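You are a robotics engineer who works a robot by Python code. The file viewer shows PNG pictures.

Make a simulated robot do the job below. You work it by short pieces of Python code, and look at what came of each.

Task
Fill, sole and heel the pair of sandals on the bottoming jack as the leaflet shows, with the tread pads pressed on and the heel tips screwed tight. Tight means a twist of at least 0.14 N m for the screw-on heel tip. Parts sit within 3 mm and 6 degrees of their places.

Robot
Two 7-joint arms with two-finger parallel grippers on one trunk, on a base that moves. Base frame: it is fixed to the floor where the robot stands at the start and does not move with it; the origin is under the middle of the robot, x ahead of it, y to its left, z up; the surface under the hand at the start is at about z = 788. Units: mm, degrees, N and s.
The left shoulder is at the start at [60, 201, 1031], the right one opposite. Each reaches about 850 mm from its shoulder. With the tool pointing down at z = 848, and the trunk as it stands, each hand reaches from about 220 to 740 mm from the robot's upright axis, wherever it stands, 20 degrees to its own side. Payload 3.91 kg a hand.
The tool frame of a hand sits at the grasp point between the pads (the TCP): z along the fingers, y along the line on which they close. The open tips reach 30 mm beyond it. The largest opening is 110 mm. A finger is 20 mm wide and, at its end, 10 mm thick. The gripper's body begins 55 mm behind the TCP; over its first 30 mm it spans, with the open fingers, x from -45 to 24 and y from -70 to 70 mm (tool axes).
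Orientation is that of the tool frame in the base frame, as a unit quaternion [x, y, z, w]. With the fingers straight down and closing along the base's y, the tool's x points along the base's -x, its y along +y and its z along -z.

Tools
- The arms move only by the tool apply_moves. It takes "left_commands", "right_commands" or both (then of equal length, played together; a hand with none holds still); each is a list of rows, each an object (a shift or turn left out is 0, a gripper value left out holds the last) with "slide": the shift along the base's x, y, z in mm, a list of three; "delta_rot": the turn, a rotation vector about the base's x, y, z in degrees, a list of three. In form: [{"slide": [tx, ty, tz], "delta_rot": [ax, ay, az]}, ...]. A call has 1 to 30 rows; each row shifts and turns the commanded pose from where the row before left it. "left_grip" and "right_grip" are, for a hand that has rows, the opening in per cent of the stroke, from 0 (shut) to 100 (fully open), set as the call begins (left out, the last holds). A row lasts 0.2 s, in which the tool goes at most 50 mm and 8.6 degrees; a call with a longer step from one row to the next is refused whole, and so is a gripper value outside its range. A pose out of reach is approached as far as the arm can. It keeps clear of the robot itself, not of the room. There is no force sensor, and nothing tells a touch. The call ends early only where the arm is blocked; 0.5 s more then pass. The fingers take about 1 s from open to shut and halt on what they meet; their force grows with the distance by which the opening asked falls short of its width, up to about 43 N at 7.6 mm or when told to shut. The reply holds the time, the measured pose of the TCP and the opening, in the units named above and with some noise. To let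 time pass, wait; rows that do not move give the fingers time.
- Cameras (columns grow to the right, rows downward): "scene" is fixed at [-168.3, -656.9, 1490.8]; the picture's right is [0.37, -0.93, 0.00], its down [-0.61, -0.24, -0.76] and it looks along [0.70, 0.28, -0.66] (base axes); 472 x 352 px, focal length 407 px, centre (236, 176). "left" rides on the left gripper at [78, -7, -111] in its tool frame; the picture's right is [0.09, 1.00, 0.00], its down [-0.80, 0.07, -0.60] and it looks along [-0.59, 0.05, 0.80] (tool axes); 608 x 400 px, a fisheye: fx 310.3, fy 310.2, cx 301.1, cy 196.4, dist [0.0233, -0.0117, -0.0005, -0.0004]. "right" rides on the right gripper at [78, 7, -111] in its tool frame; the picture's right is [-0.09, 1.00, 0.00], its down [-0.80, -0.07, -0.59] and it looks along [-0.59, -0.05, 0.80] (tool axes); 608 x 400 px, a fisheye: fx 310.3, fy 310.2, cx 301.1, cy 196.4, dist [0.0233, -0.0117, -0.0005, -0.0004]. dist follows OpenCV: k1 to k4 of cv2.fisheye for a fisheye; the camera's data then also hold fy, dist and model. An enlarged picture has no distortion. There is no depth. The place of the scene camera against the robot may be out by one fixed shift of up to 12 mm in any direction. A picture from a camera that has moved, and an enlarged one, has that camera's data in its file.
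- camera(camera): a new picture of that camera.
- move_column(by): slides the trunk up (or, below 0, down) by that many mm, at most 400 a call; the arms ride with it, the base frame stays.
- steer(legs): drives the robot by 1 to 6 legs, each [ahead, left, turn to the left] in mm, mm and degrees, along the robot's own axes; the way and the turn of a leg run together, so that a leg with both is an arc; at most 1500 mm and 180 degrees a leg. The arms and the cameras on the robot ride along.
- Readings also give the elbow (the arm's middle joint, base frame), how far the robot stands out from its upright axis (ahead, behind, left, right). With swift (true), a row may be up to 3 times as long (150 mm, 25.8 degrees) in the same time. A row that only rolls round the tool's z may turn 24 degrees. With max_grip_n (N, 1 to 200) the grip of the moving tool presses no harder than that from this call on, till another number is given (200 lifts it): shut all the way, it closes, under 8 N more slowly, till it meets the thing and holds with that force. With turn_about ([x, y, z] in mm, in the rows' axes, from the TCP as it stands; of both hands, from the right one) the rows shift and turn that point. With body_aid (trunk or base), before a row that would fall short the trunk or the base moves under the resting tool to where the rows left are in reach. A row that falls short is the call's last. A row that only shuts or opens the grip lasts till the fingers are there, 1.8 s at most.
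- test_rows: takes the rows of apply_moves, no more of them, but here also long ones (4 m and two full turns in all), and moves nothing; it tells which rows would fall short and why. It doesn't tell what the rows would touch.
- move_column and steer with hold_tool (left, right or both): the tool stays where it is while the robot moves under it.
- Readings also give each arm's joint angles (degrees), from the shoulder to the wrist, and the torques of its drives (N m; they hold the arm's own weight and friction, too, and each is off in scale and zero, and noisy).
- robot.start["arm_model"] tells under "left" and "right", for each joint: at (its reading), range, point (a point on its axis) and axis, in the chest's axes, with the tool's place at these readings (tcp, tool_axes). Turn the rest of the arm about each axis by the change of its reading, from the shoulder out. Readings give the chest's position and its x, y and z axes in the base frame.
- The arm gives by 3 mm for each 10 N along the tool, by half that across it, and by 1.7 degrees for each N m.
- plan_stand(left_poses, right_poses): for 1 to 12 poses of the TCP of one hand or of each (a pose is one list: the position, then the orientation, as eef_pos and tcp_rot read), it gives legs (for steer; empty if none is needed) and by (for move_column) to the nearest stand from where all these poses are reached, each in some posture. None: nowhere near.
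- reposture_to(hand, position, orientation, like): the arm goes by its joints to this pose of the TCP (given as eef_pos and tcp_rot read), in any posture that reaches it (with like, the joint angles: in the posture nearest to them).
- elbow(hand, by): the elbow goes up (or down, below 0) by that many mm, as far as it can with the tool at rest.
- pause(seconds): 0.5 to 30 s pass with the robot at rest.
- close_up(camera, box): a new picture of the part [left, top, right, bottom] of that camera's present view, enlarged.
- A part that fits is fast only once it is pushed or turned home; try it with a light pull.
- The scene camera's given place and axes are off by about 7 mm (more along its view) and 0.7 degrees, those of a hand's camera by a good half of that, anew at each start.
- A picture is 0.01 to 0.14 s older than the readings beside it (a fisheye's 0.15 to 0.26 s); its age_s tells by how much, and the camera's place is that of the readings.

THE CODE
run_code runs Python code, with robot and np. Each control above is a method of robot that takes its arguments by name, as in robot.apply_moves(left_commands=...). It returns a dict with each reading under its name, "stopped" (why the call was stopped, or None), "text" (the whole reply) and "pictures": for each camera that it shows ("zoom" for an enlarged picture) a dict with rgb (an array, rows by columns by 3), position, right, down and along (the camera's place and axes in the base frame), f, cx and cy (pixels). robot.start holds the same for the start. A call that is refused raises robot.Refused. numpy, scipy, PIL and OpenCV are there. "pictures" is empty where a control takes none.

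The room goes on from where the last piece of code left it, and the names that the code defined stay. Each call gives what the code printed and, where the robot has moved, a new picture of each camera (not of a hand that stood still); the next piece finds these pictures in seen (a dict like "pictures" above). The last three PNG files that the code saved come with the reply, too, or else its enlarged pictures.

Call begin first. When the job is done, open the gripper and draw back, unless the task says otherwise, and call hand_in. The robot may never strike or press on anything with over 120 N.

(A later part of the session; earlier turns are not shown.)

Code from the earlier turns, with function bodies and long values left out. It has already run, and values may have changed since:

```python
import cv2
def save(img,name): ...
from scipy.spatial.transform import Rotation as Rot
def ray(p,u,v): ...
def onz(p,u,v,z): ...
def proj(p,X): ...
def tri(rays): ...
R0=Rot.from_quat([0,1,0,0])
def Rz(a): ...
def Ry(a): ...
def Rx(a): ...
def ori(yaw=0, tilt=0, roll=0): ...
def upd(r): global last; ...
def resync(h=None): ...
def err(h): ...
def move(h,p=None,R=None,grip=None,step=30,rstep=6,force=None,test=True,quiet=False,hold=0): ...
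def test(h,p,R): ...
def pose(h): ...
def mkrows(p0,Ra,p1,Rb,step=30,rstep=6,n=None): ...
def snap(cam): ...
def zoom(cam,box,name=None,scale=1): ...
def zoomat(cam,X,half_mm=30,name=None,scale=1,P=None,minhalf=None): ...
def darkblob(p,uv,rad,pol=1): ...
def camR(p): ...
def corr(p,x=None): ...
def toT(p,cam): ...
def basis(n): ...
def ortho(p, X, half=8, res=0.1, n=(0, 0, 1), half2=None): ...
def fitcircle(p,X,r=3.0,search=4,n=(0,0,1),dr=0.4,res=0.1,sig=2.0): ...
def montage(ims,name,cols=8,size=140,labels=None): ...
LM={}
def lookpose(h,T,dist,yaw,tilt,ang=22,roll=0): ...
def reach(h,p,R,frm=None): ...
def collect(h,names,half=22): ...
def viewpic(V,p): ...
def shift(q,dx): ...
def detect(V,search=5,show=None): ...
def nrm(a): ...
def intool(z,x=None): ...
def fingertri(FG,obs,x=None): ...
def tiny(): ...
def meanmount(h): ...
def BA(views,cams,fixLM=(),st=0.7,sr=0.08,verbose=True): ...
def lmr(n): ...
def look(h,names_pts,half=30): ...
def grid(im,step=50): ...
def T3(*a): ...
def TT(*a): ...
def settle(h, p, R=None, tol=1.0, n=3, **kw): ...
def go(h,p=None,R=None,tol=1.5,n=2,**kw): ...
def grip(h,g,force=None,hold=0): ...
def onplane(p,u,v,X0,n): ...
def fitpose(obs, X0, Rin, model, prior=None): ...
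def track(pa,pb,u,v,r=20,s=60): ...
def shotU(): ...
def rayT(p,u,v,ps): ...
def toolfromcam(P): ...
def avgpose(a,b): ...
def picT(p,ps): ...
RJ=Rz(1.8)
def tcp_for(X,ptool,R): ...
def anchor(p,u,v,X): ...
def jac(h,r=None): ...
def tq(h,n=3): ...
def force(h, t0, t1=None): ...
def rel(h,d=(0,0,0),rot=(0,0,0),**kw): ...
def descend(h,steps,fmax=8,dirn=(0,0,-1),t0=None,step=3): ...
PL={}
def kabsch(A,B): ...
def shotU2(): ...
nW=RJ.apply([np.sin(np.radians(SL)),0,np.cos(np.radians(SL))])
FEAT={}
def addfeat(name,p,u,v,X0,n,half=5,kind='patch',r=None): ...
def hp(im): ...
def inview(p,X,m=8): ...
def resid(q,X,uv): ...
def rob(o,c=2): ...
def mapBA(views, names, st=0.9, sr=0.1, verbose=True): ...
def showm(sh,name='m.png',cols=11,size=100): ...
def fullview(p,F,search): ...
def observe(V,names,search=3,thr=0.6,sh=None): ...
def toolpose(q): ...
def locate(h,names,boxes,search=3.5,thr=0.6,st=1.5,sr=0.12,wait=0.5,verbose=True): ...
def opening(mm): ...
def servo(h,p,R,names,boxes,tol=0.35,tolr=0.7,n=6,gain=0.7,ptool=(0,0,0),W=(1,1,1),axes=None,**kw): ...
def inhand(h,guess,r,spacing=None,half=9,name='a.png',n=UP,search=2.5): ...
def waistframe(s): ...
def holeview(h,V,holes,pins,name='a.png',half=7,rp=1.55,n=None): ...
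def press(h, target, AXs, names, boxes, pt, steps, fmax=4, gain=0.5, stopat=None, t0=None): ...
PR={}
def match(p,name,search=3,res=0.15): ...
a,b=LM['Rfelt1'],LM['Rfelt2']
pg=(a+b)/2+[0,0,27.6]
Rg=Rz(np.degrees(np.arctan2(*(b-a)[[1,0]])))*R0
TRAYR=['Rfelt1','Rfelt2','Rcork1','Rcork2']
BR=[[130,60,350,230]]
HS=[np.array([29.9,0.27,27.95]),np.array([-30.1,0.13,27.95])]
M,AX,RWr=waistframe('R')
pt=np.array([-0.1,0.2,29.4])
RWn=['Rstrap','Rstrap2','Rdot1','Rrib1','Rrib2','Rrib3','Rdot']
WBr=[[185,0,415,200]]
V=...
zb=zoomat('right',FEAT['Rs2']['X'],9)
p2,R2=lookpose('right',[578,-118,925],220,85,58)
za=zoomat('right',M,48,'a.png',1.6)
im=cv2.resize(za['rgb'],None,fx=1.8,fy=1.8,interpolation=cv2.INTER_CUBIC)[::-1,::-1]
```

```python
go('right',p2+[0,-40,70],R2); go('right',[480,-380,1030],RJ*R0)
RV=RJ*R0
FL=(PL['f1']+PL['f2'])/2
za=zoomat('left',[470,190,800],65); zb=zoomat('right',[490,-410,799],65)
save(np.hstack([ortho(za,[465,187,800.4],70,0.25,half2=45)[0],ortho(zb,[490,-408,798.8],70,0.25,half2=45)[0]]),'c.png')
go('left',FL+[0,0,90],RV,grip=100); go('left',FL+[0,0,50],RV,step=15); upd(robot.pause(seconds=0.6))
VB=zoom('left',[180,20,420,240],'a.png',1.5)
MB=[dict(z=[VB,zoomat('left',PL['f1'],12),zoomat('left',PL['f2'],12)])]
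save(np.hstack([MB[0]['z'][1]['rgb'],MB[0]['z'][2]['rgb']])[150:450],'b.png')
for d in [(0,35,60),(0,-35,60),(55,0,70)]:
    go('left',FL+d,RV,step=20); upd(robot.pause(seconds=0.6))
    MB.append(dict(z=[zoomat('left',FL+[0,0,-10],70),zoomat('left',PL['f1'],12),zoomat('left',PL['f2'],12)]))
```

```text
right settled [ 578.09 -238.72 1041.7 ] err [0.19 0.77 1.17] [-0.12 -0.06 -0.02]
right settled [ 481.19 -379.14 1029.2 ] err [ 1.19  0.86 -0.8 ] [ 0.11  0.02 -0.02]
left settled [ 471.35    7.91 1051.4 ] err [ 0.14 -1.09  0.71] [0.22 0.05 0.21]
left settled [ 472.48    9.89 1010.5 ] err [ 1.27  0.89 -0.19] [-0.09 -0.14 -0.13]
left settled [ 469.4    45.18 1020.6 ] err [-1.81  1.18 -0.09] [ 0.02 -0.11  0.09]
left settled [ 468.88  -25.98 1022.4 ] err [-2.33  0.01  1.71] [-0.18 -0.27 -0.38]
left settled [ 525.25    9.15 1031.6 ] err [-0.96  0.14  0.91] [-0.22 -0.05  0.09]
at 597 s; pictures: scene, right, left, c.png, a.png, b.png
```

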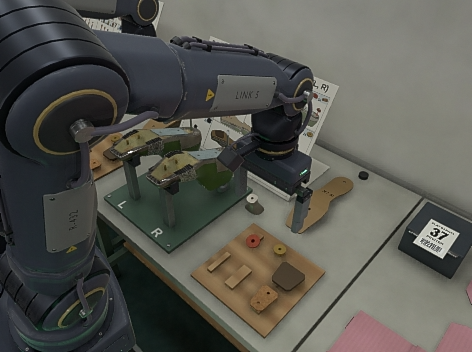

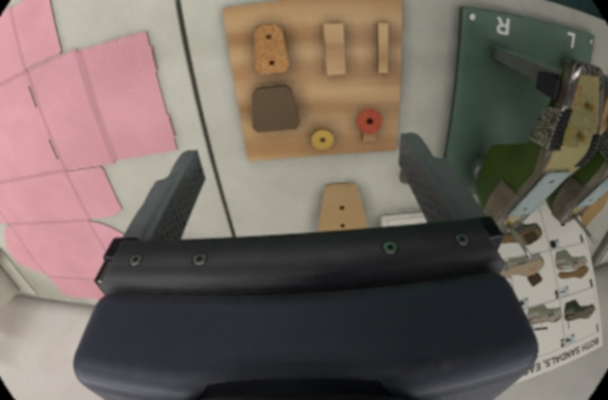

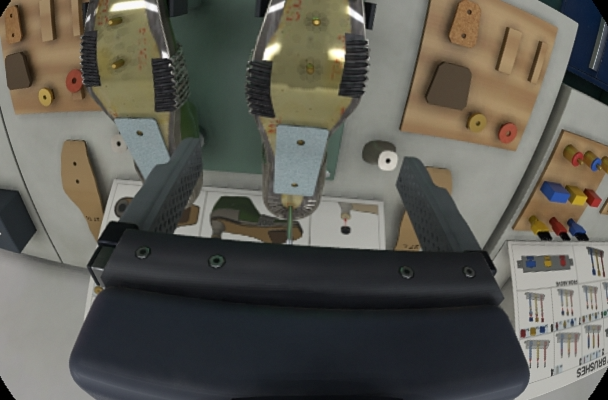

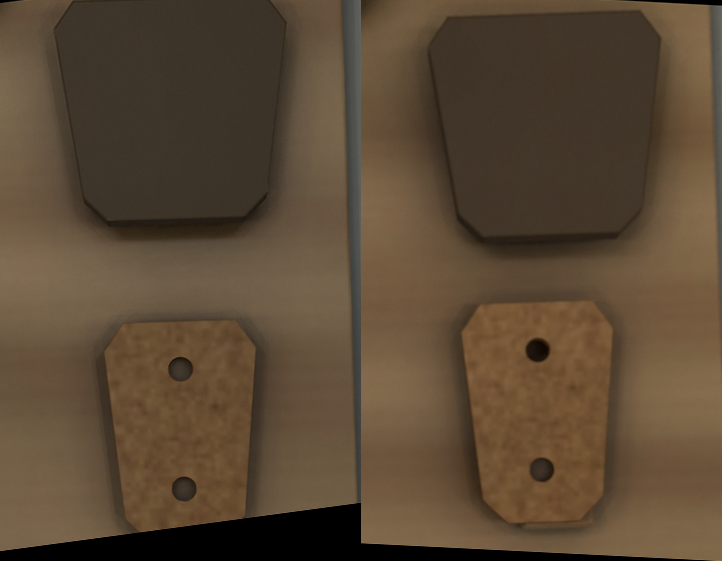

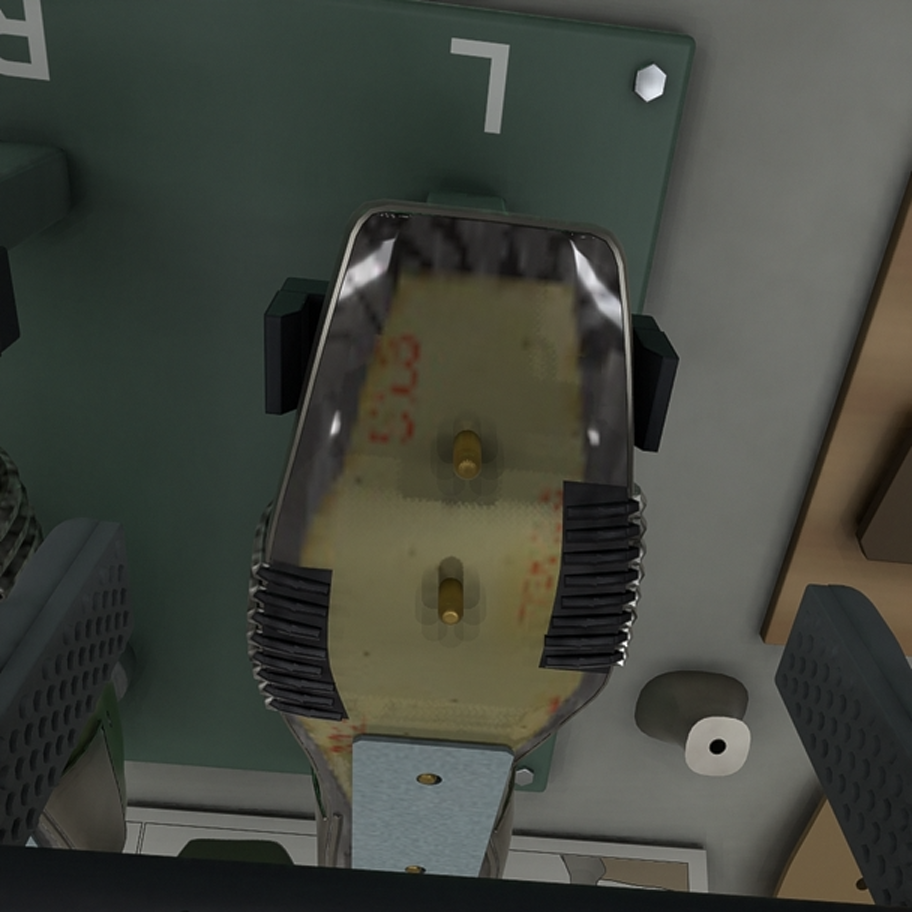

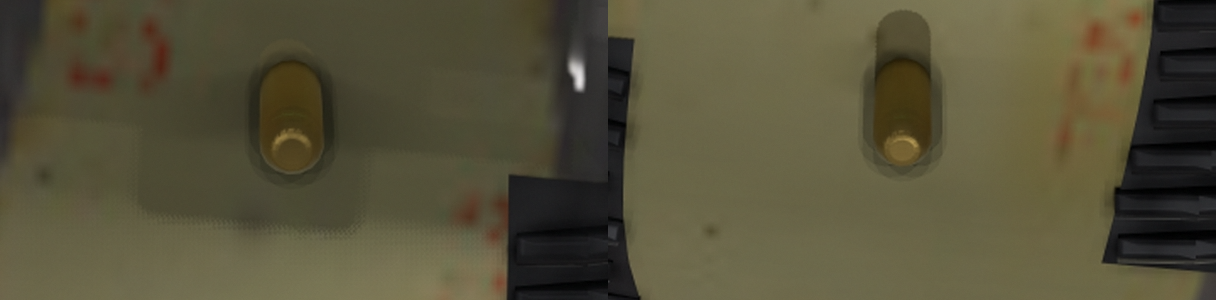

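```python
UZ=(0,0,1)
for nm,(u,v,hf,z) in dict(Ltstamp=(400,385,7,949),LtcA=(400,277,5,947),LtcB=(575,287,5,947),LsfA=(332,571,4,950),LsfB=(564,481,4,950),LchA=(268,410,4,940),LchB=(657,448,4,940),Ljl=(487,75,16,792),Ltdot=(527,343,2.5,948)).items():
    addfeat(nm,VB,u/1.5,v/1.5,[0,0,z],UZ,hf)
addfeat('Lf1',MB[0]['z'][1],291,302,PL['f1'],UZ,2.2); addfeat('Lf2',MB[0]['z'][2],294,300,PL['f2'],UZ,2.2)
LB=['Ltstamp','LtcA','LtcB','LsfA','LsfB','LchA','LchB','Ljl','Ltdot','Lf1','Lf2']
for it,sr_ in enumerate((3.5,2,1.5)):
    for V in MB: observe(V,LB+['Lstrap','Lstrap2'],sr_,0.55)
    mapBA(MB,LB,verbose=it==2)
print(np.linalg.norm(FEAT['Lf1']['X']-FEAT['Lf2']['X']))
go('left',[470,187,1030],RV,grip=opening(56))
FR=(PR['f1']+PR['f2'])/2
go('right',FR+[0,0,90],RV,grip=100); go('right',FR+[0,0,50],RV,step=15); upd(robot.pause(seconds=0.6))
VBr=zoom('right',[180,20,420,240],'a.png',1.5)
MBr=[dict(z=[VBr,zoomat('right',PR['f1'],12),zoomat('right',PR['f2'],12)])]
save(np.hstack([MBr[0]['z'][1]['rgb'],MBr[0]['z'][2]['rgb']])[150:450],'b.png')
for d in [(0,35,60),(0,-35,60),(55,0,70)]:
    go('right',FR+d,RV,step=20); upd(robot.pause(seconds=0.6))
    MBr.append(dict(z=[zoomat('right',FR+[0,0,-10],70),zoomat('right',PR['f1'],12),zoomat('right',PR['f2'],12)]))
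```

```text
Ltstamp [447.42  -5.25 948.19] 2 med 0.01 max 0.01
LtcA [430.55  -7.1  943.3 ] 2 med 0.17 max 0.30
LtcB [427.63  22.76 945.66] 2 med 0.00 max 0.00
LsfA [485.06 -14.95 950.38] 4 med 0.04 max 0.05
LsfB [460.64  26.98 949.83] 4 med 0.04 max 0.05
LchA [458.18 -29.66 939.98] 4 med 0.07 max 0.09
LchB [455.55  45.14 940.58] 4 med 0.06 max 0.08
Ljl [409.14   8.43 792.06] 1 med 0.00 max 0.00
Ltdot [437.49  16.06 947.13] 4 med 0.08 max 0.09
Lf1 [456.5    7.98 960.56] 4 med 0.04 max 0.08
Lf2 [486.44   8.84 960.83] 3 med 0.01 max 0.02
view shifts [0.18 0.58 0.14 0.04 0.01 0.03]
29.952955238545563
left settled [ 469.71  187.98 1030.  ] err [-0.29  0.98 -0.  ] [-0.11 -0.02  0.09]
right settled [ 475.4  -122.37 1051.5 ] err [ 0.25 -0.66  1.07] [-0.11 -0.02 -0.02]
right settled [ 477.17 -122.19 1010.8 ] err [ 2.01 -0.48  0.37] [-0.11 -0.02 -0.02]
right settled [ 474.93  -87.63 1020.9 ] err [-0.23 -0.92  0.47] [-0.11 -0.02 -0.02]
right settled [ 475.54 -156.82 1021.8 ] err [ 0.38 -0.11  1.37] [-0.11 -0.02 -0.02]
right settled [ 530.5  -120.64 1030.5 ] err [0.35 1.07 0.07] [-0.11 -0.02 -0.02]
at 612 s; pictures: scene, right, left, a.png, b.png
```

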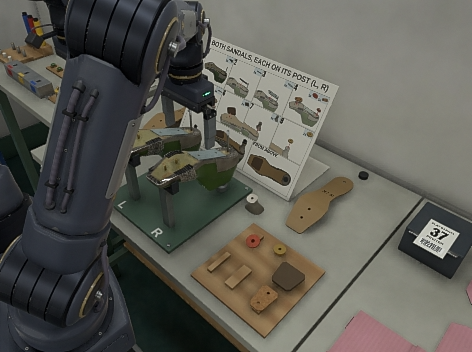

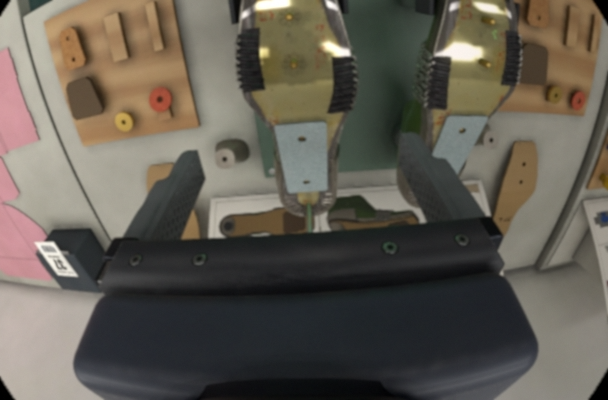

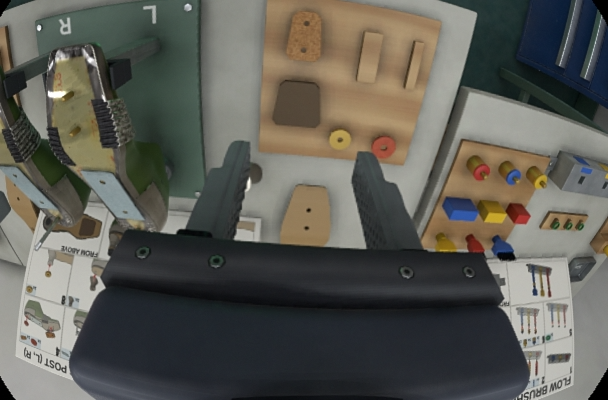

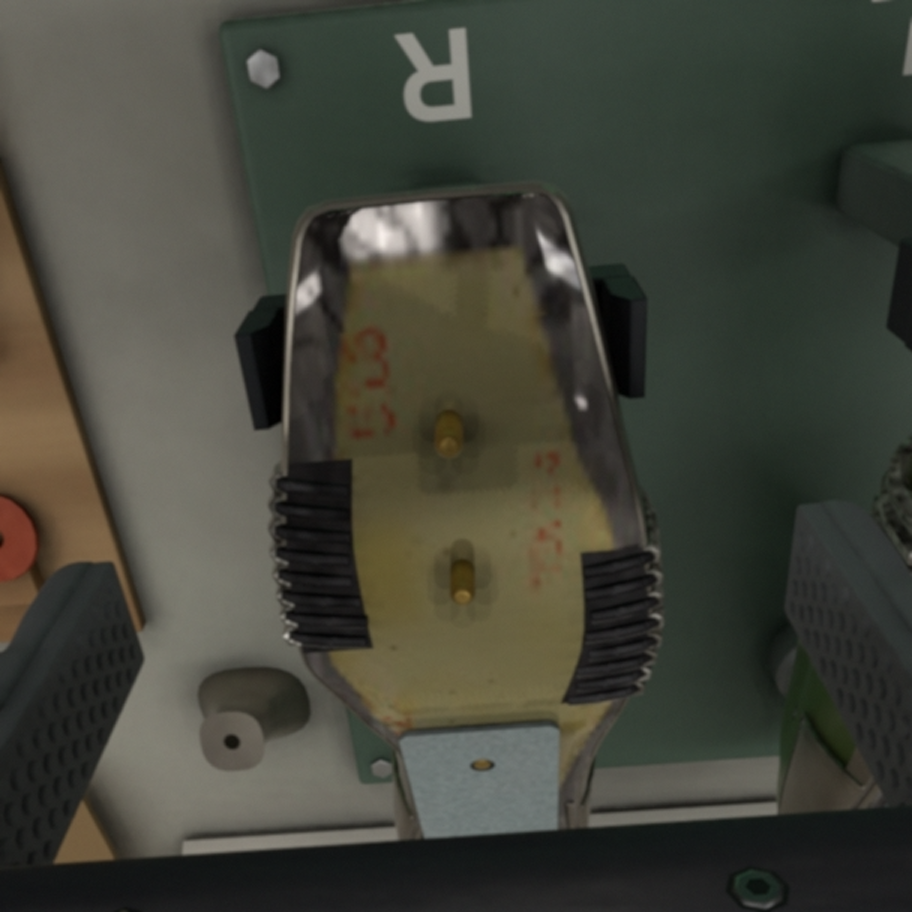

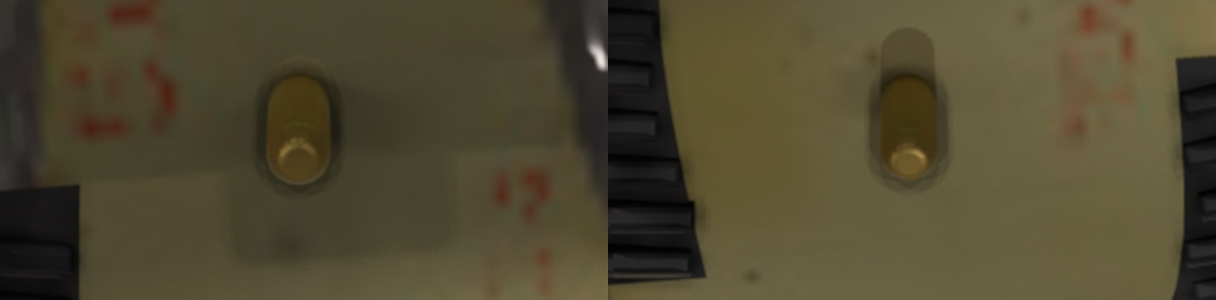

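```python
for nm,(u,v,hf,z) in dict(Rtstamp=(372,365,6,948),RtcA=(520,250,5,945),RtcB=(350,265,5,945),RsfA=(581,553,4,950),RsfB=(351,460,4,950),RchA=(643,394,4,940),RchB=(255,428,4,940),Rjl=(440,75,16,792),Rtdot=(517,291,2.5,946)).items():
    addfeat(nm,VBr,u/1.5,v/1.5,[0,0,z],UZ,hf)
addfeat('Rf1',MBr[0]['z'][1],298,313,PR['f1'],UZ,2.2); addfeat('Rf2',MBr[0]['z'][2],908-608,312,PR['f2'],UZ,2.2)
RB=['Rtstamp','RtcA','RtcB','RsfA','RsfB','RchA','RchB','Rjl','Rtdot','Rf1','Rf2']
for it,sr_ in enumerate((3.5,2,1.5)):
    for V in MBr: observe(V,RB+['Rstrap','Rstrap2'],sr_,0.55)
    mapBA(MBr,RB,verbose=it==2)
print(np.linalg.norm(FEAT['Rf1']['X']-FEAT['Rf2']['X']))
go('right',[470,-400,1030],RV,grip=opening(54))
a,b=LM['Lcork1'],LM['Lcork2']; pg=(a+b)/2+[0,0,25.6]; Rg=Rz(np.degrees(np.arctan2(*(b-a)[[1,0]])))*R0
go('left',pg+[0,0,70],Rg,grip=opening(54)); go('left',pg+[0,0,12],Rg,step=12)
TRAY=['Lcork1','Lcork2']; BL=[[230,70,380,230]]
V=servo('left',pg+[0,0,12],Rg,TRAY,BL,tol=1.0)
rel('left',(0,0,-12),step=4)
V=servo('left',pg,Rg,TRAY,BL,W=(0.4,0.8,0.8),tol=0.5); print(V['sd'])
if V['ok']:
    grip('left',0,force=10,hold=2)
    rel('left',(0,0,25),step=5); upd(robot.pause(seconds=0.6))
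    HS=inhand('left',[(15,0,25.6),(-15,0,25.6)],3.05,30)
```

```text
Rtstamp [ 448.7 -135.5  947.4] 3 med 0.03 max 0.04
RtcA [ 431.99 -108.18  942.14] 1 med 0.00 max 0.00
RtcB [ 432.26 -137.78  944.8 ] 1 med 0.00 max 0.00
RsfA [487.05 -97.43 950.31] 4 med 0.04 max 0.09
RsfB [ 465.35 -141.1   949.65] 4 med 0.06 max 0.17
RchA [459.31 -84.96 939.99] 4 med 0.09 max 0.10
RchB [ 461.89 -160.35  939.85] 4 med 0.06 max 0.07
Rjl [ 415.71 -122.41  785.8 ] 2 med 0.00 max 0.00
Rtdot [ 437.17 -108.9   946.88] 4 med 0.11 max 0.26
Rf1 [ 460.   -122.36  960.45] 4 med 0.03 max 0.04
Rf2 [ 489.91 -121.48  960.71] 3 med 0.02 max 0.02
view shifts [0.29 0.4  0.4  0.03 0.01 0.02]
29.92446126384847
right settled [ 470.28 -399.65 1030.9 ] err [0.28 0.35 0.9 ] [ 0.    0.   -0.25]
left settled [428.21 187.64 896.4 ] err [-0.47  0.64  0.29] [ 0.16 -0.2  -0.05]
left settled [431.05 187.29 838.9 ] err [2.38 0.3  0.79] [-0.14  0.09 -0.17]
  servo 0 e [-0.81 -0.56 -0.6 ] er [ 0.19 -0.02  0.13] n 2 res 0.01
  servo 0 e [-1.3  -0.69  0.08] er [ 0.02 -0.04  0.05] n 2 res 0.01
  servo 1 e [-0.41 -0.38 -0.79] er [ 0.07 -0.01  0.15] n 2 res 0.01
  servo 2 e [ 0.13 -0.18 -0.14] er [0.11 0.   0.11] n 2 res 0.0
[0.39 0.33 0.64 0.12 0.12 0.1 ]
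left grip -> 35.1 None err [2.23 1.14 1.99] [ 0.22  0.05 -0.05]
  hole [15.02 -0.29 25.6 ] r 3.034 q 1.00 sc 3.8
  hole [-14.88  -0.13  25.6 ] r 3.049 q 0.96 sc 4.0
  scaled [14.79 -0.26 26.07] [-15.21  -0.1   26.07] r [np.float64(3.044), np.float64(3.059)]
at 633 s; pictures: scene, right, left, a.png
```

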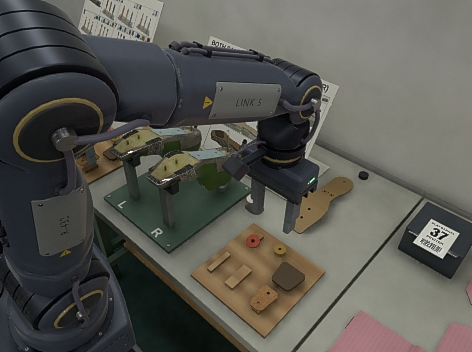

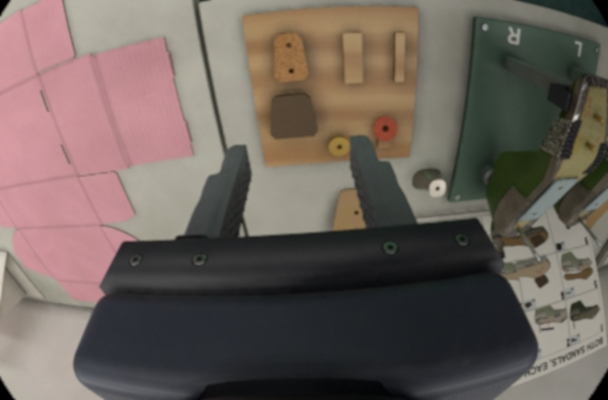

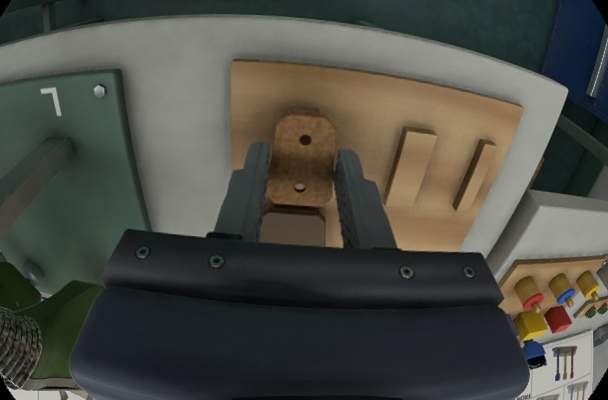

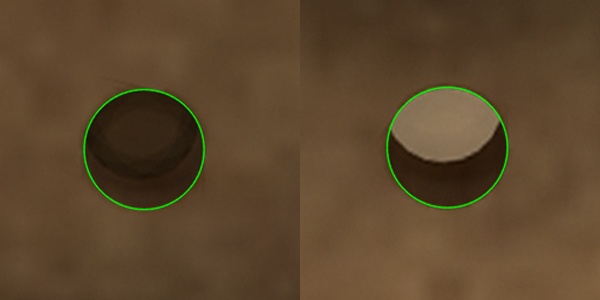

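```python
def pinframe(a,b,level=True):
    e=(b-a).astype(float)
    if level: e[2]=0
    e/=np.linalg.norm(e); l=np.cross([0,0,1],e); l/=np.linalg.norm(l); n=np.cross(e,l)
    return (a+b)/2,np.array([e,l,n]),Rot.from_matrix(np.array([e,l,n]).T)*R0
def yawfix(HS):
    d=HS[0]-HS[1]; return Rot.from_euler('z',-np.arctan2(d[1],d[0]))
HS=[np.array([14.9,-0.27,25.9]),np.array([-15.05,-0.11,25.9])]
M,AX,Rf=pinframe(FEAT['Lf1']['X'],FEAT['Lf2']['X']); Rf=Rf*yawfix(HS); pt=(HS[0]+HS[1])/2+[0,0,3.2]
LBn=['Ltstamp','LtcA','LtcB','LsfA','LsfB','LchA','LchB','Ltdot']; BB=[[200,30,400,220]]
rel('left',(0,0,190),step=25)
go('left',tcp_for(M+AX[2]*50,pt,Rf),Rf,step=25,rstep=4)
go('left',tcp_for(M+AX[2]*11,pt,Rf),Rf,step=12)
V=servo('left',M+AX[2]*10,Rf,LBn,BB,ptool=pt,axes=AX,W=(1,1,0.3),tol=1.0); showm(V['sh'])
rel('left',-AX[2]*7,step=4)
V=servo('left',M+AX[2]*2.2,Rf,LBn,BB,ptool=pt,axes=AX,W=(1,1,0.5),tol=0.55); print(V['e'],V['sd'])
if V['ok']: V=press('left',M,AX,LBn,BB,pt,[1.3,1,1,1,1],fmax=2,stopat=-1.5)
holeview('left',V,HS,[FEAT['Lf1']['X'],FEAT['Lf2']['X']],n=AX[2])
```

```text
left settled [ 472.35    8.11 1039.8 ] err [ 0.96 -0.49  0.  ] [ 0.05 -0.22 -0.14]
left settled [ 471.68    8.7  1001.6 ] err [0.28 0.1  0.8 ] [ 0.02 -0.11 -0.14]
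  servo 0 e [-0.68 -0.12 -1.78] er [-0.14  0.13  0.11] n 7 res 0.79
  servo 0 e [-1.76  0.12 -4.22] er [-0.1   0.13  0.09] n 7 res 0.33
  servo 1 e [-0.79  0.19 -0.6 ] er [-0.1   0.14  0.07] n 7 res 0.56
  servo 2 e [0.72 0.24 0.24] er [-0.05  0.15  0.11] n 6 res 0.85
  servo 3 e [0.31 0.44 0.73] er [-0.08  0.22  0.12] n 7 res 0.87
{'Ltstamp': 0.03, 'LtcA': 0.87, 'LtcB': 0.69, 'LsfB': 0.05, 'LchA': 0.07, 'LchB': 0.08, 'Ltdot': 0.28} [0.32 0.33 0.28 0.1  0.11 0.07]
  step 1.3 at [ 0.17 -0.57  0.8 ] F [-0.06  0.05 -0.01] n 7 res 0.78
  step 1 at [ 0.   -0.13 -1.1 ] F [ 0.08  0.11 -0.32] n 6 res 0.76
  step 1 at [ 0.28 -0.25 -1.78] F [-0.88  0.09  0.18] n 7 res 0.68
at 648 s; pictures: scene, left, m.png, a.png
```

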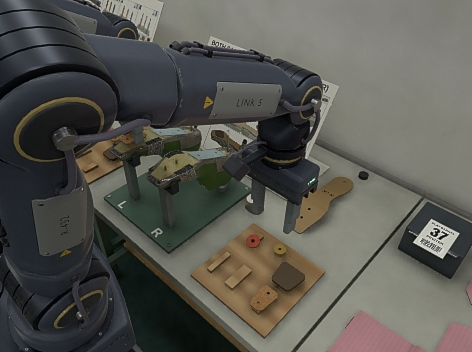

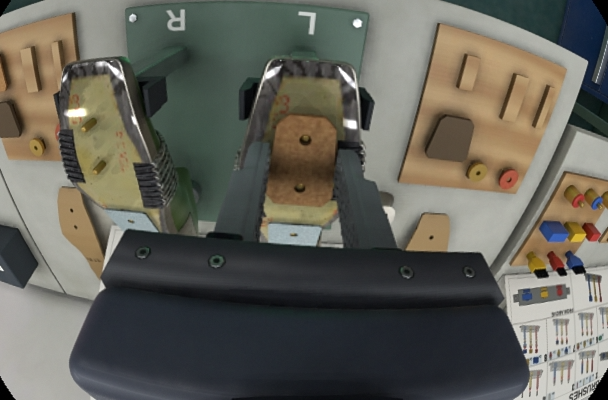

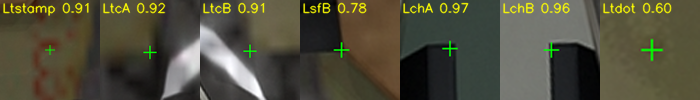

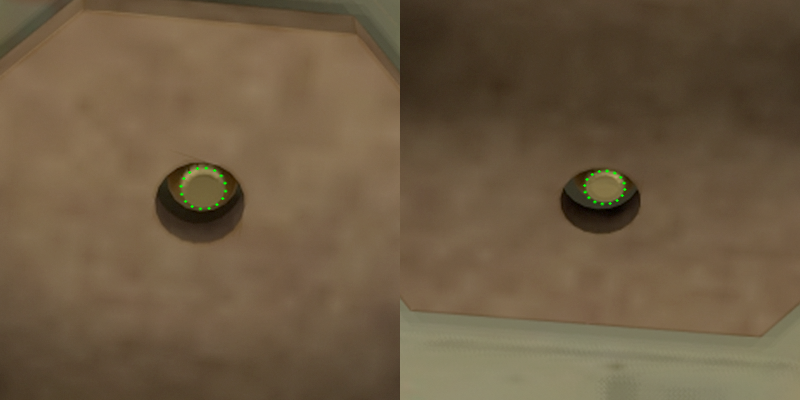

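```python
LBn=['Ltstamp','LsfB','LchA','LchB','Ltdot']
V=press('left',M,AX,LBn,BB,pt,[2,2,2,1.2,1,1,1],fmax=2,stopat=-10.3)
grip('left',opening(46),hold=3)
rel('left',AX[2]*30,step=6); upd(robot.pause(seconds=0.5))
zoomat('scene',M+[0,0,-8],40,'a.png',2)
```

```text
step 2 at [-0.44  0.26 -2.32] F [ 0.92 -0.03 -0.2 ] n 4 res 0.17
  step 2 at [-0.12 -0.06 -4.46] F [-0.16 -0.08  0.14] n 3 res 0.23
  step 2 at [-0.05 -0.22 -6.44] F [-0.58  0.01  0.57] n 3 res 0.24
  step 1.2 at [-0.05 -0.33 -6.83] F [-0.67 -0.03  0.57] n 3 res 0.26
  step 1 at [-0.01  0.69 -8.15] F [-0.51 -0.56  1.  ] n 4 res 0.31
  step 1 at [ 0.05  0.67 -9.43] F [-0.76  0.29  1.88] n 4 res 0.38
  step 1 at [ 0.01  0.67 -9.33] F [-0.91  0.68  4.25] n 4 res 0.35
left grip -> 46.3 None err [ 1.61 -0.33  3.41] [-0.09 -0.14 -0.14]
at 658 s; pictures: scene, left, a.png
```

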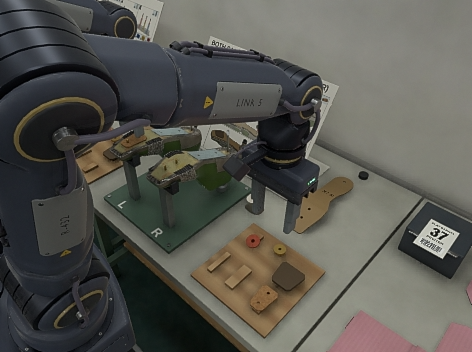

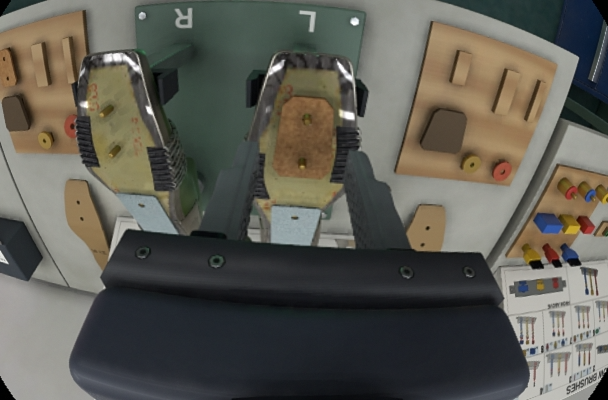

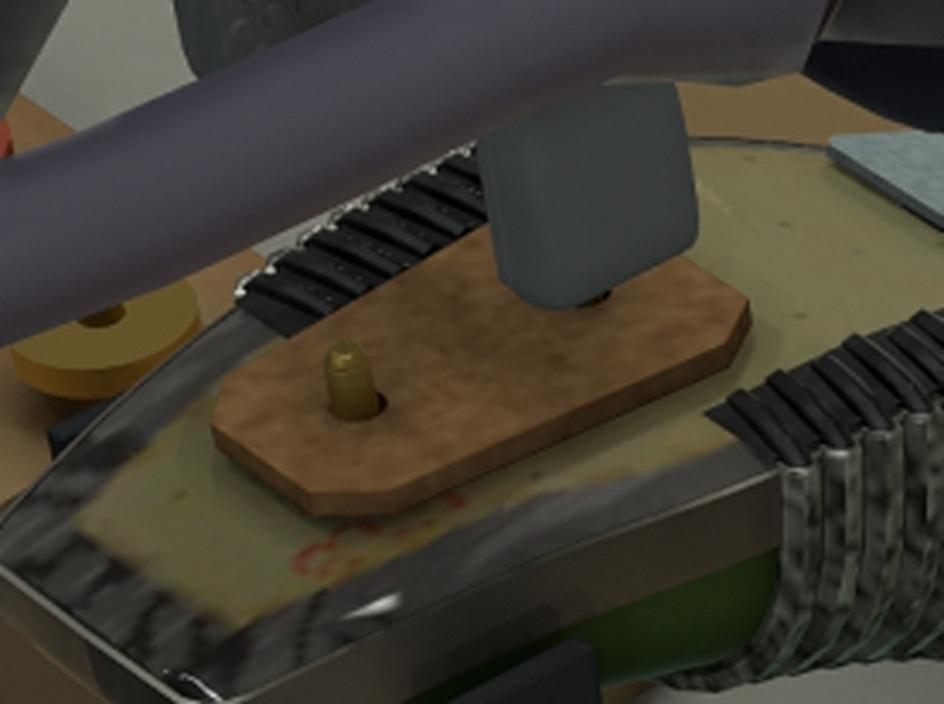

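```python
rel('left',(0,0,50),step=20); go('left',[520,260,1040],RV,grip=opening(46))
a,b=LM['Rcork1'],LM['Rcork2']; pg=(a+b)/2+[0,0,25.6]; Rg=Rz(np.degrees(np.arctan2(*(b-a)[[1,0]])))*R0
go('right',pg+[0,0,70],Rg,grip=opening(54)); go('right',pg+[0,0,12],Rg,step=12)
TRAYR=['Rcork1','Rcork2']
V=servo('right',pg+[0,0,12],Rg,TRAYR,BL,tol=1.0)
rel('right',(0,0,-12),step=4)
V=servo('right',pg,Rg,TRAYR,BL,W=(0.4,0.8,0.8),tol=0.5)
assert V['ok']
grip('right',0,force=10,hold=2)
rel('right',(0,0,25),step=5); upd(robot.pause(seconds=0.6))
HS=inhand('right',[(15,0,25.6),(-15,0,25.6)],3.05,30,name='b.png')
```

```text
left settled [ 521.85  259.33 1039.3 ] err [ 1.85 -0.67 -0.7 ] [0.06 0.25 0.09]
right settled [ 456.08 -407.45  894.  ] err [ 0.18  0.93 -0.43] [-0.02  0.11 -0.19]
right settled [ 456.31 -408.54  836.4 ] err [ 0.42 -0.16 -0.03] [0.   0.   0.03]
  servo 0 e [-0.1  -0.38  0.73] er [-0.03 -0.07  0.03] n 2 res 0.01
  servo 0 e [0.55 0.81 0.1 ] er [-0.02 -0.02  0.05] n 2 res 0.0
  servo 1 e [-0.43 -0.8  -0.26] er [-0.01  0.06  0.04] n 2 res 0.01
  servo 2 e [ 0.31 -0.58  0.3 ] er [-0.04  0.06  0.08] n 2 res 0.02
right grip -> 35.6 None err [0.11 1.69 1.38] [-0.11 -0.02 -0.08]
  hole [15.64  0.21 25.6 ] r 3.076 q 0.96 sc 3.5
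  hole [-14.72   0.15  25.6 ] r 3.068 q 0.94 sc 3.4
  scaled [16.4   0.28 23.92] [-13.6    0.23  23.92] r [np.float64(3.04), np.float64(3.032)]
at 677 s; pictures: scene, right, left, b.png
```

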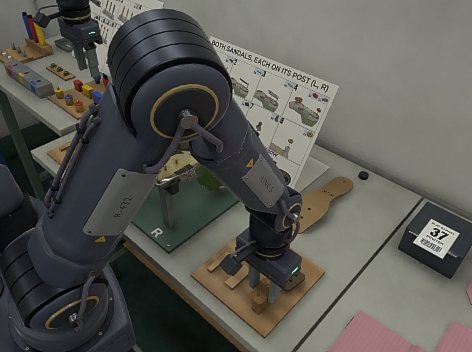

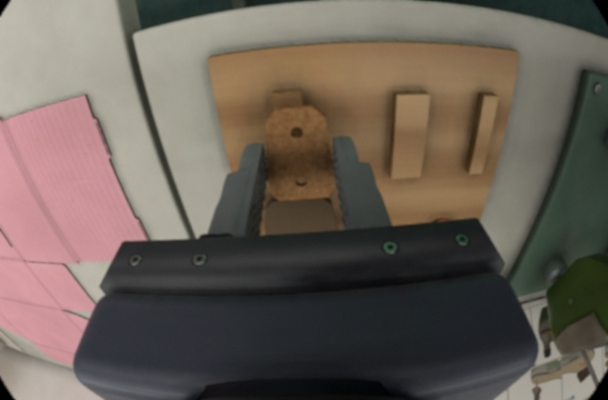

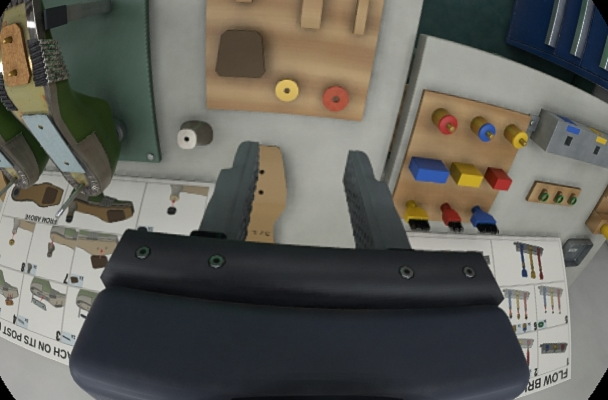

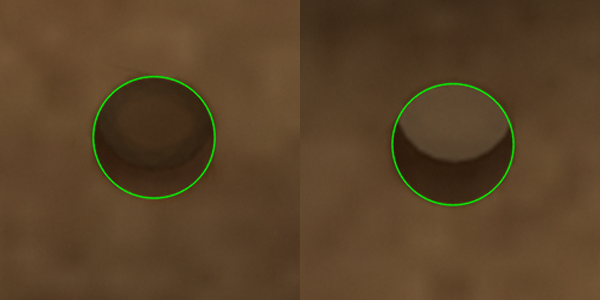

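```python
HS=[np.array([15.85,0.23,25.1]),np.array([-14.3,0.18,25.0])]
M,AX,Rf=pinframe(FEAT['Rf1']['X'],FEAT['Rf2']['X']); Rf=Rf*yawfix(HS); pt=(HS[0]+HS[1])/2+[0,0,3.2]
RBn=['Rtstamp','RsfB','RchA','RchB','Rtdot','Rjl']; BB=[[200,0,400,200]]
rel('right',(0,0,190),step=25)
go('right',tcp_for(M+AX[2]*50,pt,Rf),Rf,step=25,rstep=4)
go('right',tcp_for(M+AX[2]*11,pt,Rf),Rf,step=12)
V=servo('right',M+AX[2]*10,Rf,RBn,BB,ptool=pt,axes=AX,W=(1,1,0.3),tol=1.0); showm(V['sh'])
rel('right',-AX[2]*7,step=4)
V=servo('right',M+AX[2]*2.0,Rf,RBn,BB,ptool=pt,axes=AX,W=(1,1,0.5),tol=0.55); print(V['e'],V['sd'])
if V['ok']: V=press('right',M,AX,RBn,BB,pt,[1,1,1],fmax=1.5,stopat=0.6)
holeview('right',V,HS,[FEAT['Rf1']['X'],FEAT['Rf2']['X']],n=AX[2])
```

```text
right settled [ 475.57 -122.52 1039.3 ] err [-0.16 -0.42  0.47] [-0.11 -0.02  0.01]
right settled [ 474.37 -123.01  999.9 ] err [-1.36 -0.92  0.07] [-0.11 -0.02  0.01]
  servo 0 e [ 1.43  1.44 -2.68] er [ 0.01 -0.12  0.07] n 5 res 0.06
  servo 1 e [-0.11  0.08  0.01] er [ 0.04 -0.15  0.05] n 6 res 0.23
  servo 0 e [-0.52  0.85 -0.73] er [ 0.02 -0.16  0.03] n 6 res 0.19
  servo 1 e [-0.51  0.79 -0.94] er [ 0.02 -0.15  0.03] n 6 res 0.18
  servo 2 e [-0.72 -0.17  0.6 ] er [ 0.04 -0.13  0.11] n 6 res 0.08
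  servo 3 e [ 0.52  0.15 -0.05] er [-0.   -0.11  0.06] n 6 res 0.07
{'Rtstamp': 0.06, 'RsfB': 0.06, 'RchA': 0.05, 'RchB': 0.04, 'Rtdot': 0.07, 'Rjl': 0.02} [0.17 0.17 0.19 0.04 0.03 0.07]
  step 1 at [-0.25 -0.56  1.41] F [ 0.08  0.   -0.37] n 6 res 0.08
  step 1 at [-0.47 -0.6   0.08] F [ 0.13 -0.05 -0.37] n 6 res 0.11
at 693 s; pictures: scene, right, m.png, a.png
```

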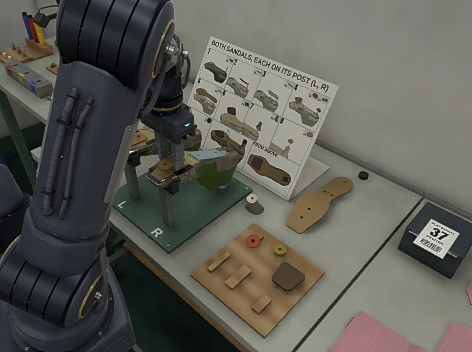

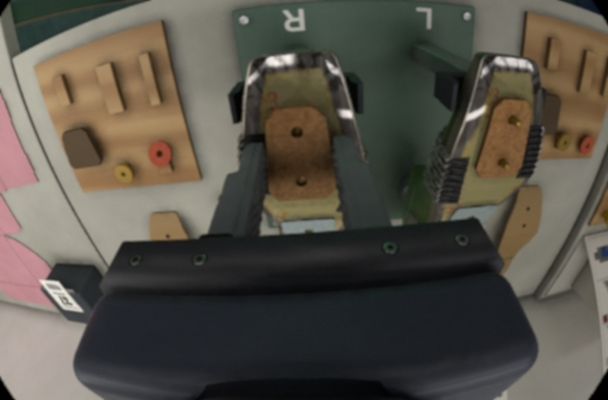

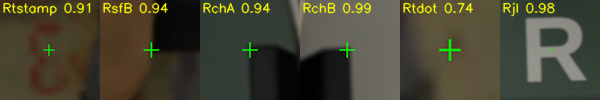

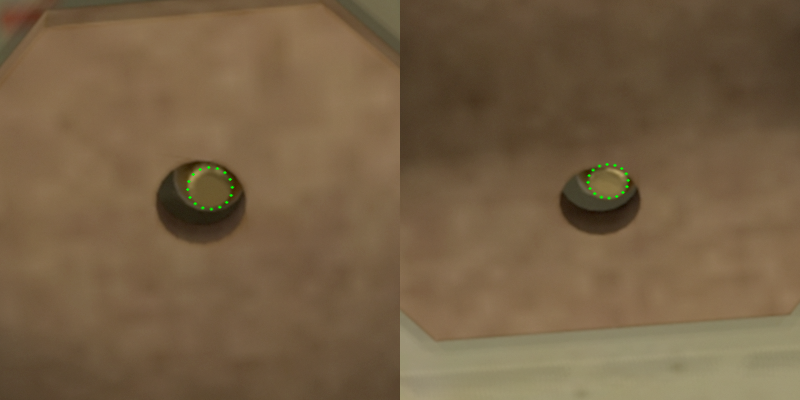

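```python
V=press('right',M,AX,RBn,BB,pt,[0.8,1,2,2,2,1.2,1,1,1],fmax=2.2,stopat=-10.3)
e=AX@(V['tool'][0]+V['tool'][1].apply(pt)-M); assert e[2]<-6
grip('right',opening(46),hold=3)
rel('right',AX[2]*30,step=6); upd(robot.pause(seconds=0.5))
za=zoomat('right',M+[0,0,-8],35)
rel('right',(0,0,30),step=12)
def mapC(h,ST):
    go(h,ST+[0,0,65],RV,grip=100); upd(robot.pause(seconds=0.6))
    Vc=zoom(h,[180,0,420,230]); MC=[dict(z=[Vc,zoomat(h,ST,10)])]
    for d in [(0,35,70),(0,-35,70),(40,0,60),(0,0,38)]:
        go(h,ST+d,RV,step=20); upd(robot.pause(seconds=0.6))
        MC.append(dict(z=[zoom(h,[150,0,450,230]),zoomat(h,ST,10)]))
    return MC
MCr=mapC('right',PR['st'])
save(cv2.resize(MCr[0]['z'][0]['rgb'],None,fx=1.5,fy=1.5),'a.png'); save(np.hstack([MCr[0]['z'][1]['rgb'],za['rgb']]),'b.png')
```

```text
step 0.8 at [-0.12  0.54 -0.55] F [0.03 0.04 0.12] n 6 res 0.06
  step 1 at [-0.02  0.8  -0.97] F [-0.33 -1.6   0.11] n 6 res 0.12
  step 2 at [ 0.03  0.35 -3.16] F [-0.98  0.35  0.33] n 6 res 0.13
  step 2 at [ 0.06 -0.48 -4.37] F [-0.58  0.6   0.37] n 6 res 0.24
  step 2 at [ 0.23 -0.46 -7.28] F [-0.84  0.66  0.48] n 5 res 0.28
  step 1.2 at [ 0.13  0.38 -7.86] F [-1.   -0.12  1.84] n 5 res 0.09
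  step 1 at [ 0.15  0.36 -7.97] F [-1.33  0.39  3.84] n 5 res 0.11
right grip -> 46.6 None err [ 0.94 -1.7   1.6 ] [ 0.02 -0.11  0.01]
right settled [ 646.23 -116.43 1021.  ] err [ 0.16  0.05 -0.36] [ 0.07 -0.34 -0.02]
right settled [ 646.1   -80.68 1026.3 ] err [ 0.03  0.8  -0.06] [ 0.07 -0.34 -0.02]
right settled [ 646.61 -151.21 1027.1 ] err [0.54 0.27 0.74] [-0.22 -0.05  0.21]
right settled [ 685.28 -116.45 1017.  ] err [-0.79  0.03  0.64] [ 0.05 -0.22 -0.02]
right settled [ 645.29 -115.73  994.4 ] err [-0.78  0.75  0.04] [ 0.02 -0.11 -0.13]
at 717 s; pictures: scene, right, a.png, b.png
```

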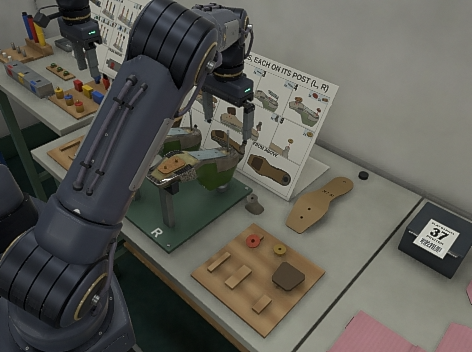

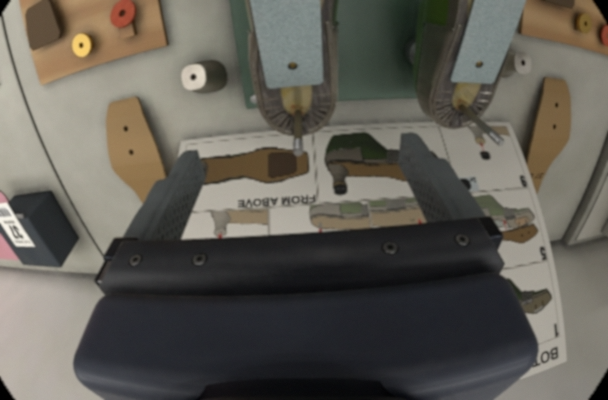

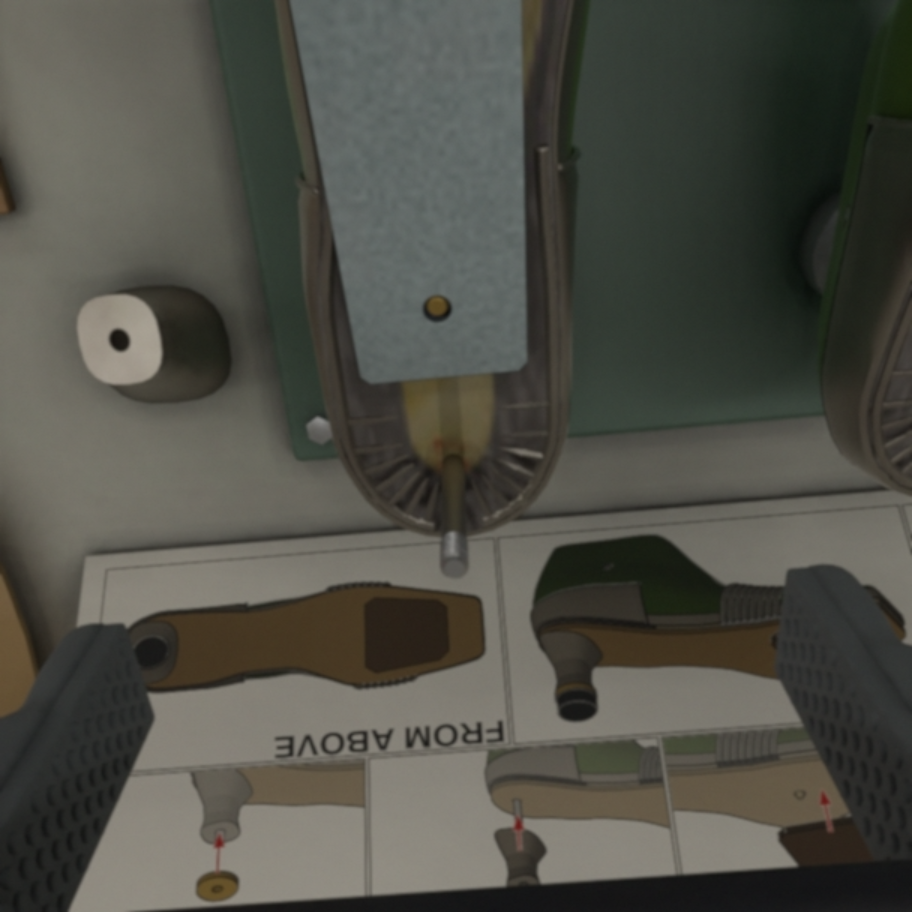

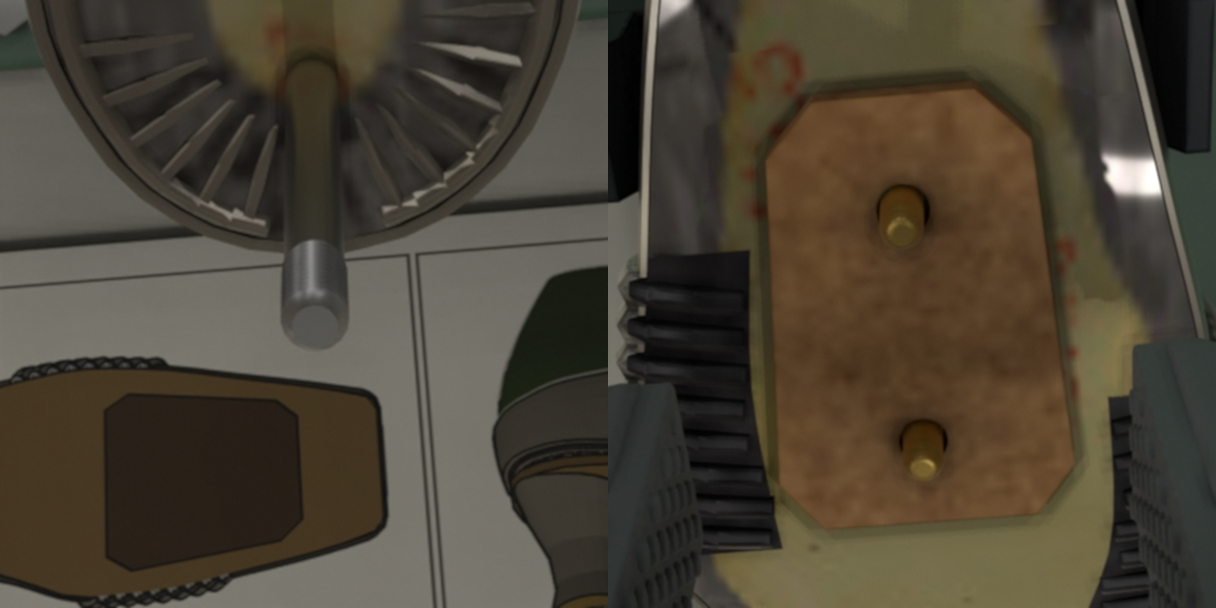

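```python
nLf=RJ.apply([-0.849,0,0.528]); XLf=np.array([706.5,-50,783.])
Vc=MCr[0]['z'][0]
for nm,(u,v,hf) in dict(Rl1=(405,635,13),Rl2=(577,700,9),Rl3=(560,552,9),Rl4=(103,568,8),Rl5=(470,733,9),Rl6=(345,735,9),Rl7=(655,545,8)).items(): addfeat(nm,Vc,u/1.5,v/1.5,XLf,nLf,hf)
addfeat('Rjc',Vc,303/1.5,455/1.5,[0,0,790],UZ,6)
Mw,AXw,_=waistframe('R')
addfeat('RfcA',Vc,520/1.5,365/1.5,Mw,nW,5); addfeat('RfcB',Vc,372/1.5,376/1.5,Mw,nW,5); addfeat('Rfh',Vc,437/1.5,307/1.5,Mw,nW,5)
addfeat('Rst',MCr[0]['z'][1],315,325,PR['st'],UZ,2.3)
RC=['Rl1','Rl2','Rl3','Rl4','Rl5','Rl6','Rl7','Rjc','RfcA','RfcB','Rfh','Rst']
for it,sr_ in enumerate((4,2,1.5)):
    sh=[]
    for V in MCr: observe(V,RC,sr_,0.6,sh)
    mapBA(MCr,RC,verbose=it==2)
showm([s_ for s_ in sh if 'Rst' in s_[1]],'m.png',5,150)
go('right',[640,-130,1060],RV); go('right',[560,-300,1040],RV)
p2,R2=lookpose('right',LM['Rred'],200,80,35); go('right',p2+[0,0,60],R2); print(p2)
upd(robot.pause(seconds=0.5)); Wr1=zoomat('right',LM['Rred'],25)
MCl=mapC('left',PL['st'])
save(cv2.resize(MCl[0]['z'][0]['rgb'],None,fx=1.5,fy=1.5),'a.png'); save(np.hstack([MCl[0]['z'][1]['rgb'],Wr1['rgb']]),'b.png')
```

```text
Rl1 [ 734.75 -137.79  823.97] 0 med 0.00 max 0.00
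Rl2 [747.48 -78.4  853.04] 5 med 0.03 max 0.12
Rl3 [716.58 -79.59 798.29] 5 med 0.06 max 0.10
Rl4 [ 716.79 -255.58  790.9 ] 5 med 0.03 max 0.03
Rl5 [ 753.65 -116.25  861.45] 5 med 0.03 max 0.04
Rl6 [ 753.52 -160.02  859.22] 5 med 0.02 max 0.02
Rl7 [715.42 -44.22 799.15] 5 med 0.04 max 0.10
Rjc [ 677.57 -171.82  790.56] 4 med 0.03 max 0.04
RfcA [621.9  -99.75 906.9 ] 5 med 0.01 max 0.04
RfcB [ 622.42 -133.67  907.24] 5 med 0.03 max 0.07
Rfh [ 607.57 -117.71  913.27] 5 med 0.02 max 0.03
Rst [ 647.78 -116.36  956.87] 3 med 0.01 max 0.03
view shifts [0.53 0.47 0.72 0.03 0.07 0.03]
right settled [ 640.01 -129.16 1061.1 ] err [0.01 0.84 1.1 ] [ 0.05 -0.22  0.09]
right settled [ 559.89 -299.54 1039.3 ] err [-0.11  0.46 -0.7 ] [-0.25  0.06  0.21]
right settled [ 549.64 -334.49  917.2 ] err [ 0.54  0.46 -0.89] [-0.23 -0.01  0.13]
[ 549.1  -334.95  858.09]
left settled [ 642.18   13.32 1020.1 ] err [-0.93 -0.54 -1.86] [-0.29 -0.3  -0.02]
left settled [ 643.74   48.36 1025.7 ] err [ 0.63 -0.5  -1.26] [-0.31 -0.18 -0.02]
left settled [ 643.11  -20.69 1028.3 ] err [-0.    0.44  1.34] [ 0.02 -0.11 -0.02]
left settled [ 682.61   14.41 1016.7 ] err [-0.5   0.55 -0.26] [ 0.11  0.02 -0.13]
left settled [642.76  13.23 994.5 ] err [-0.36 -0.63 -0.46] [ 0.02 -0.11 -0.02]
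at 737 s; pictures: scene, right, left, m.png, a.png, b.png
```

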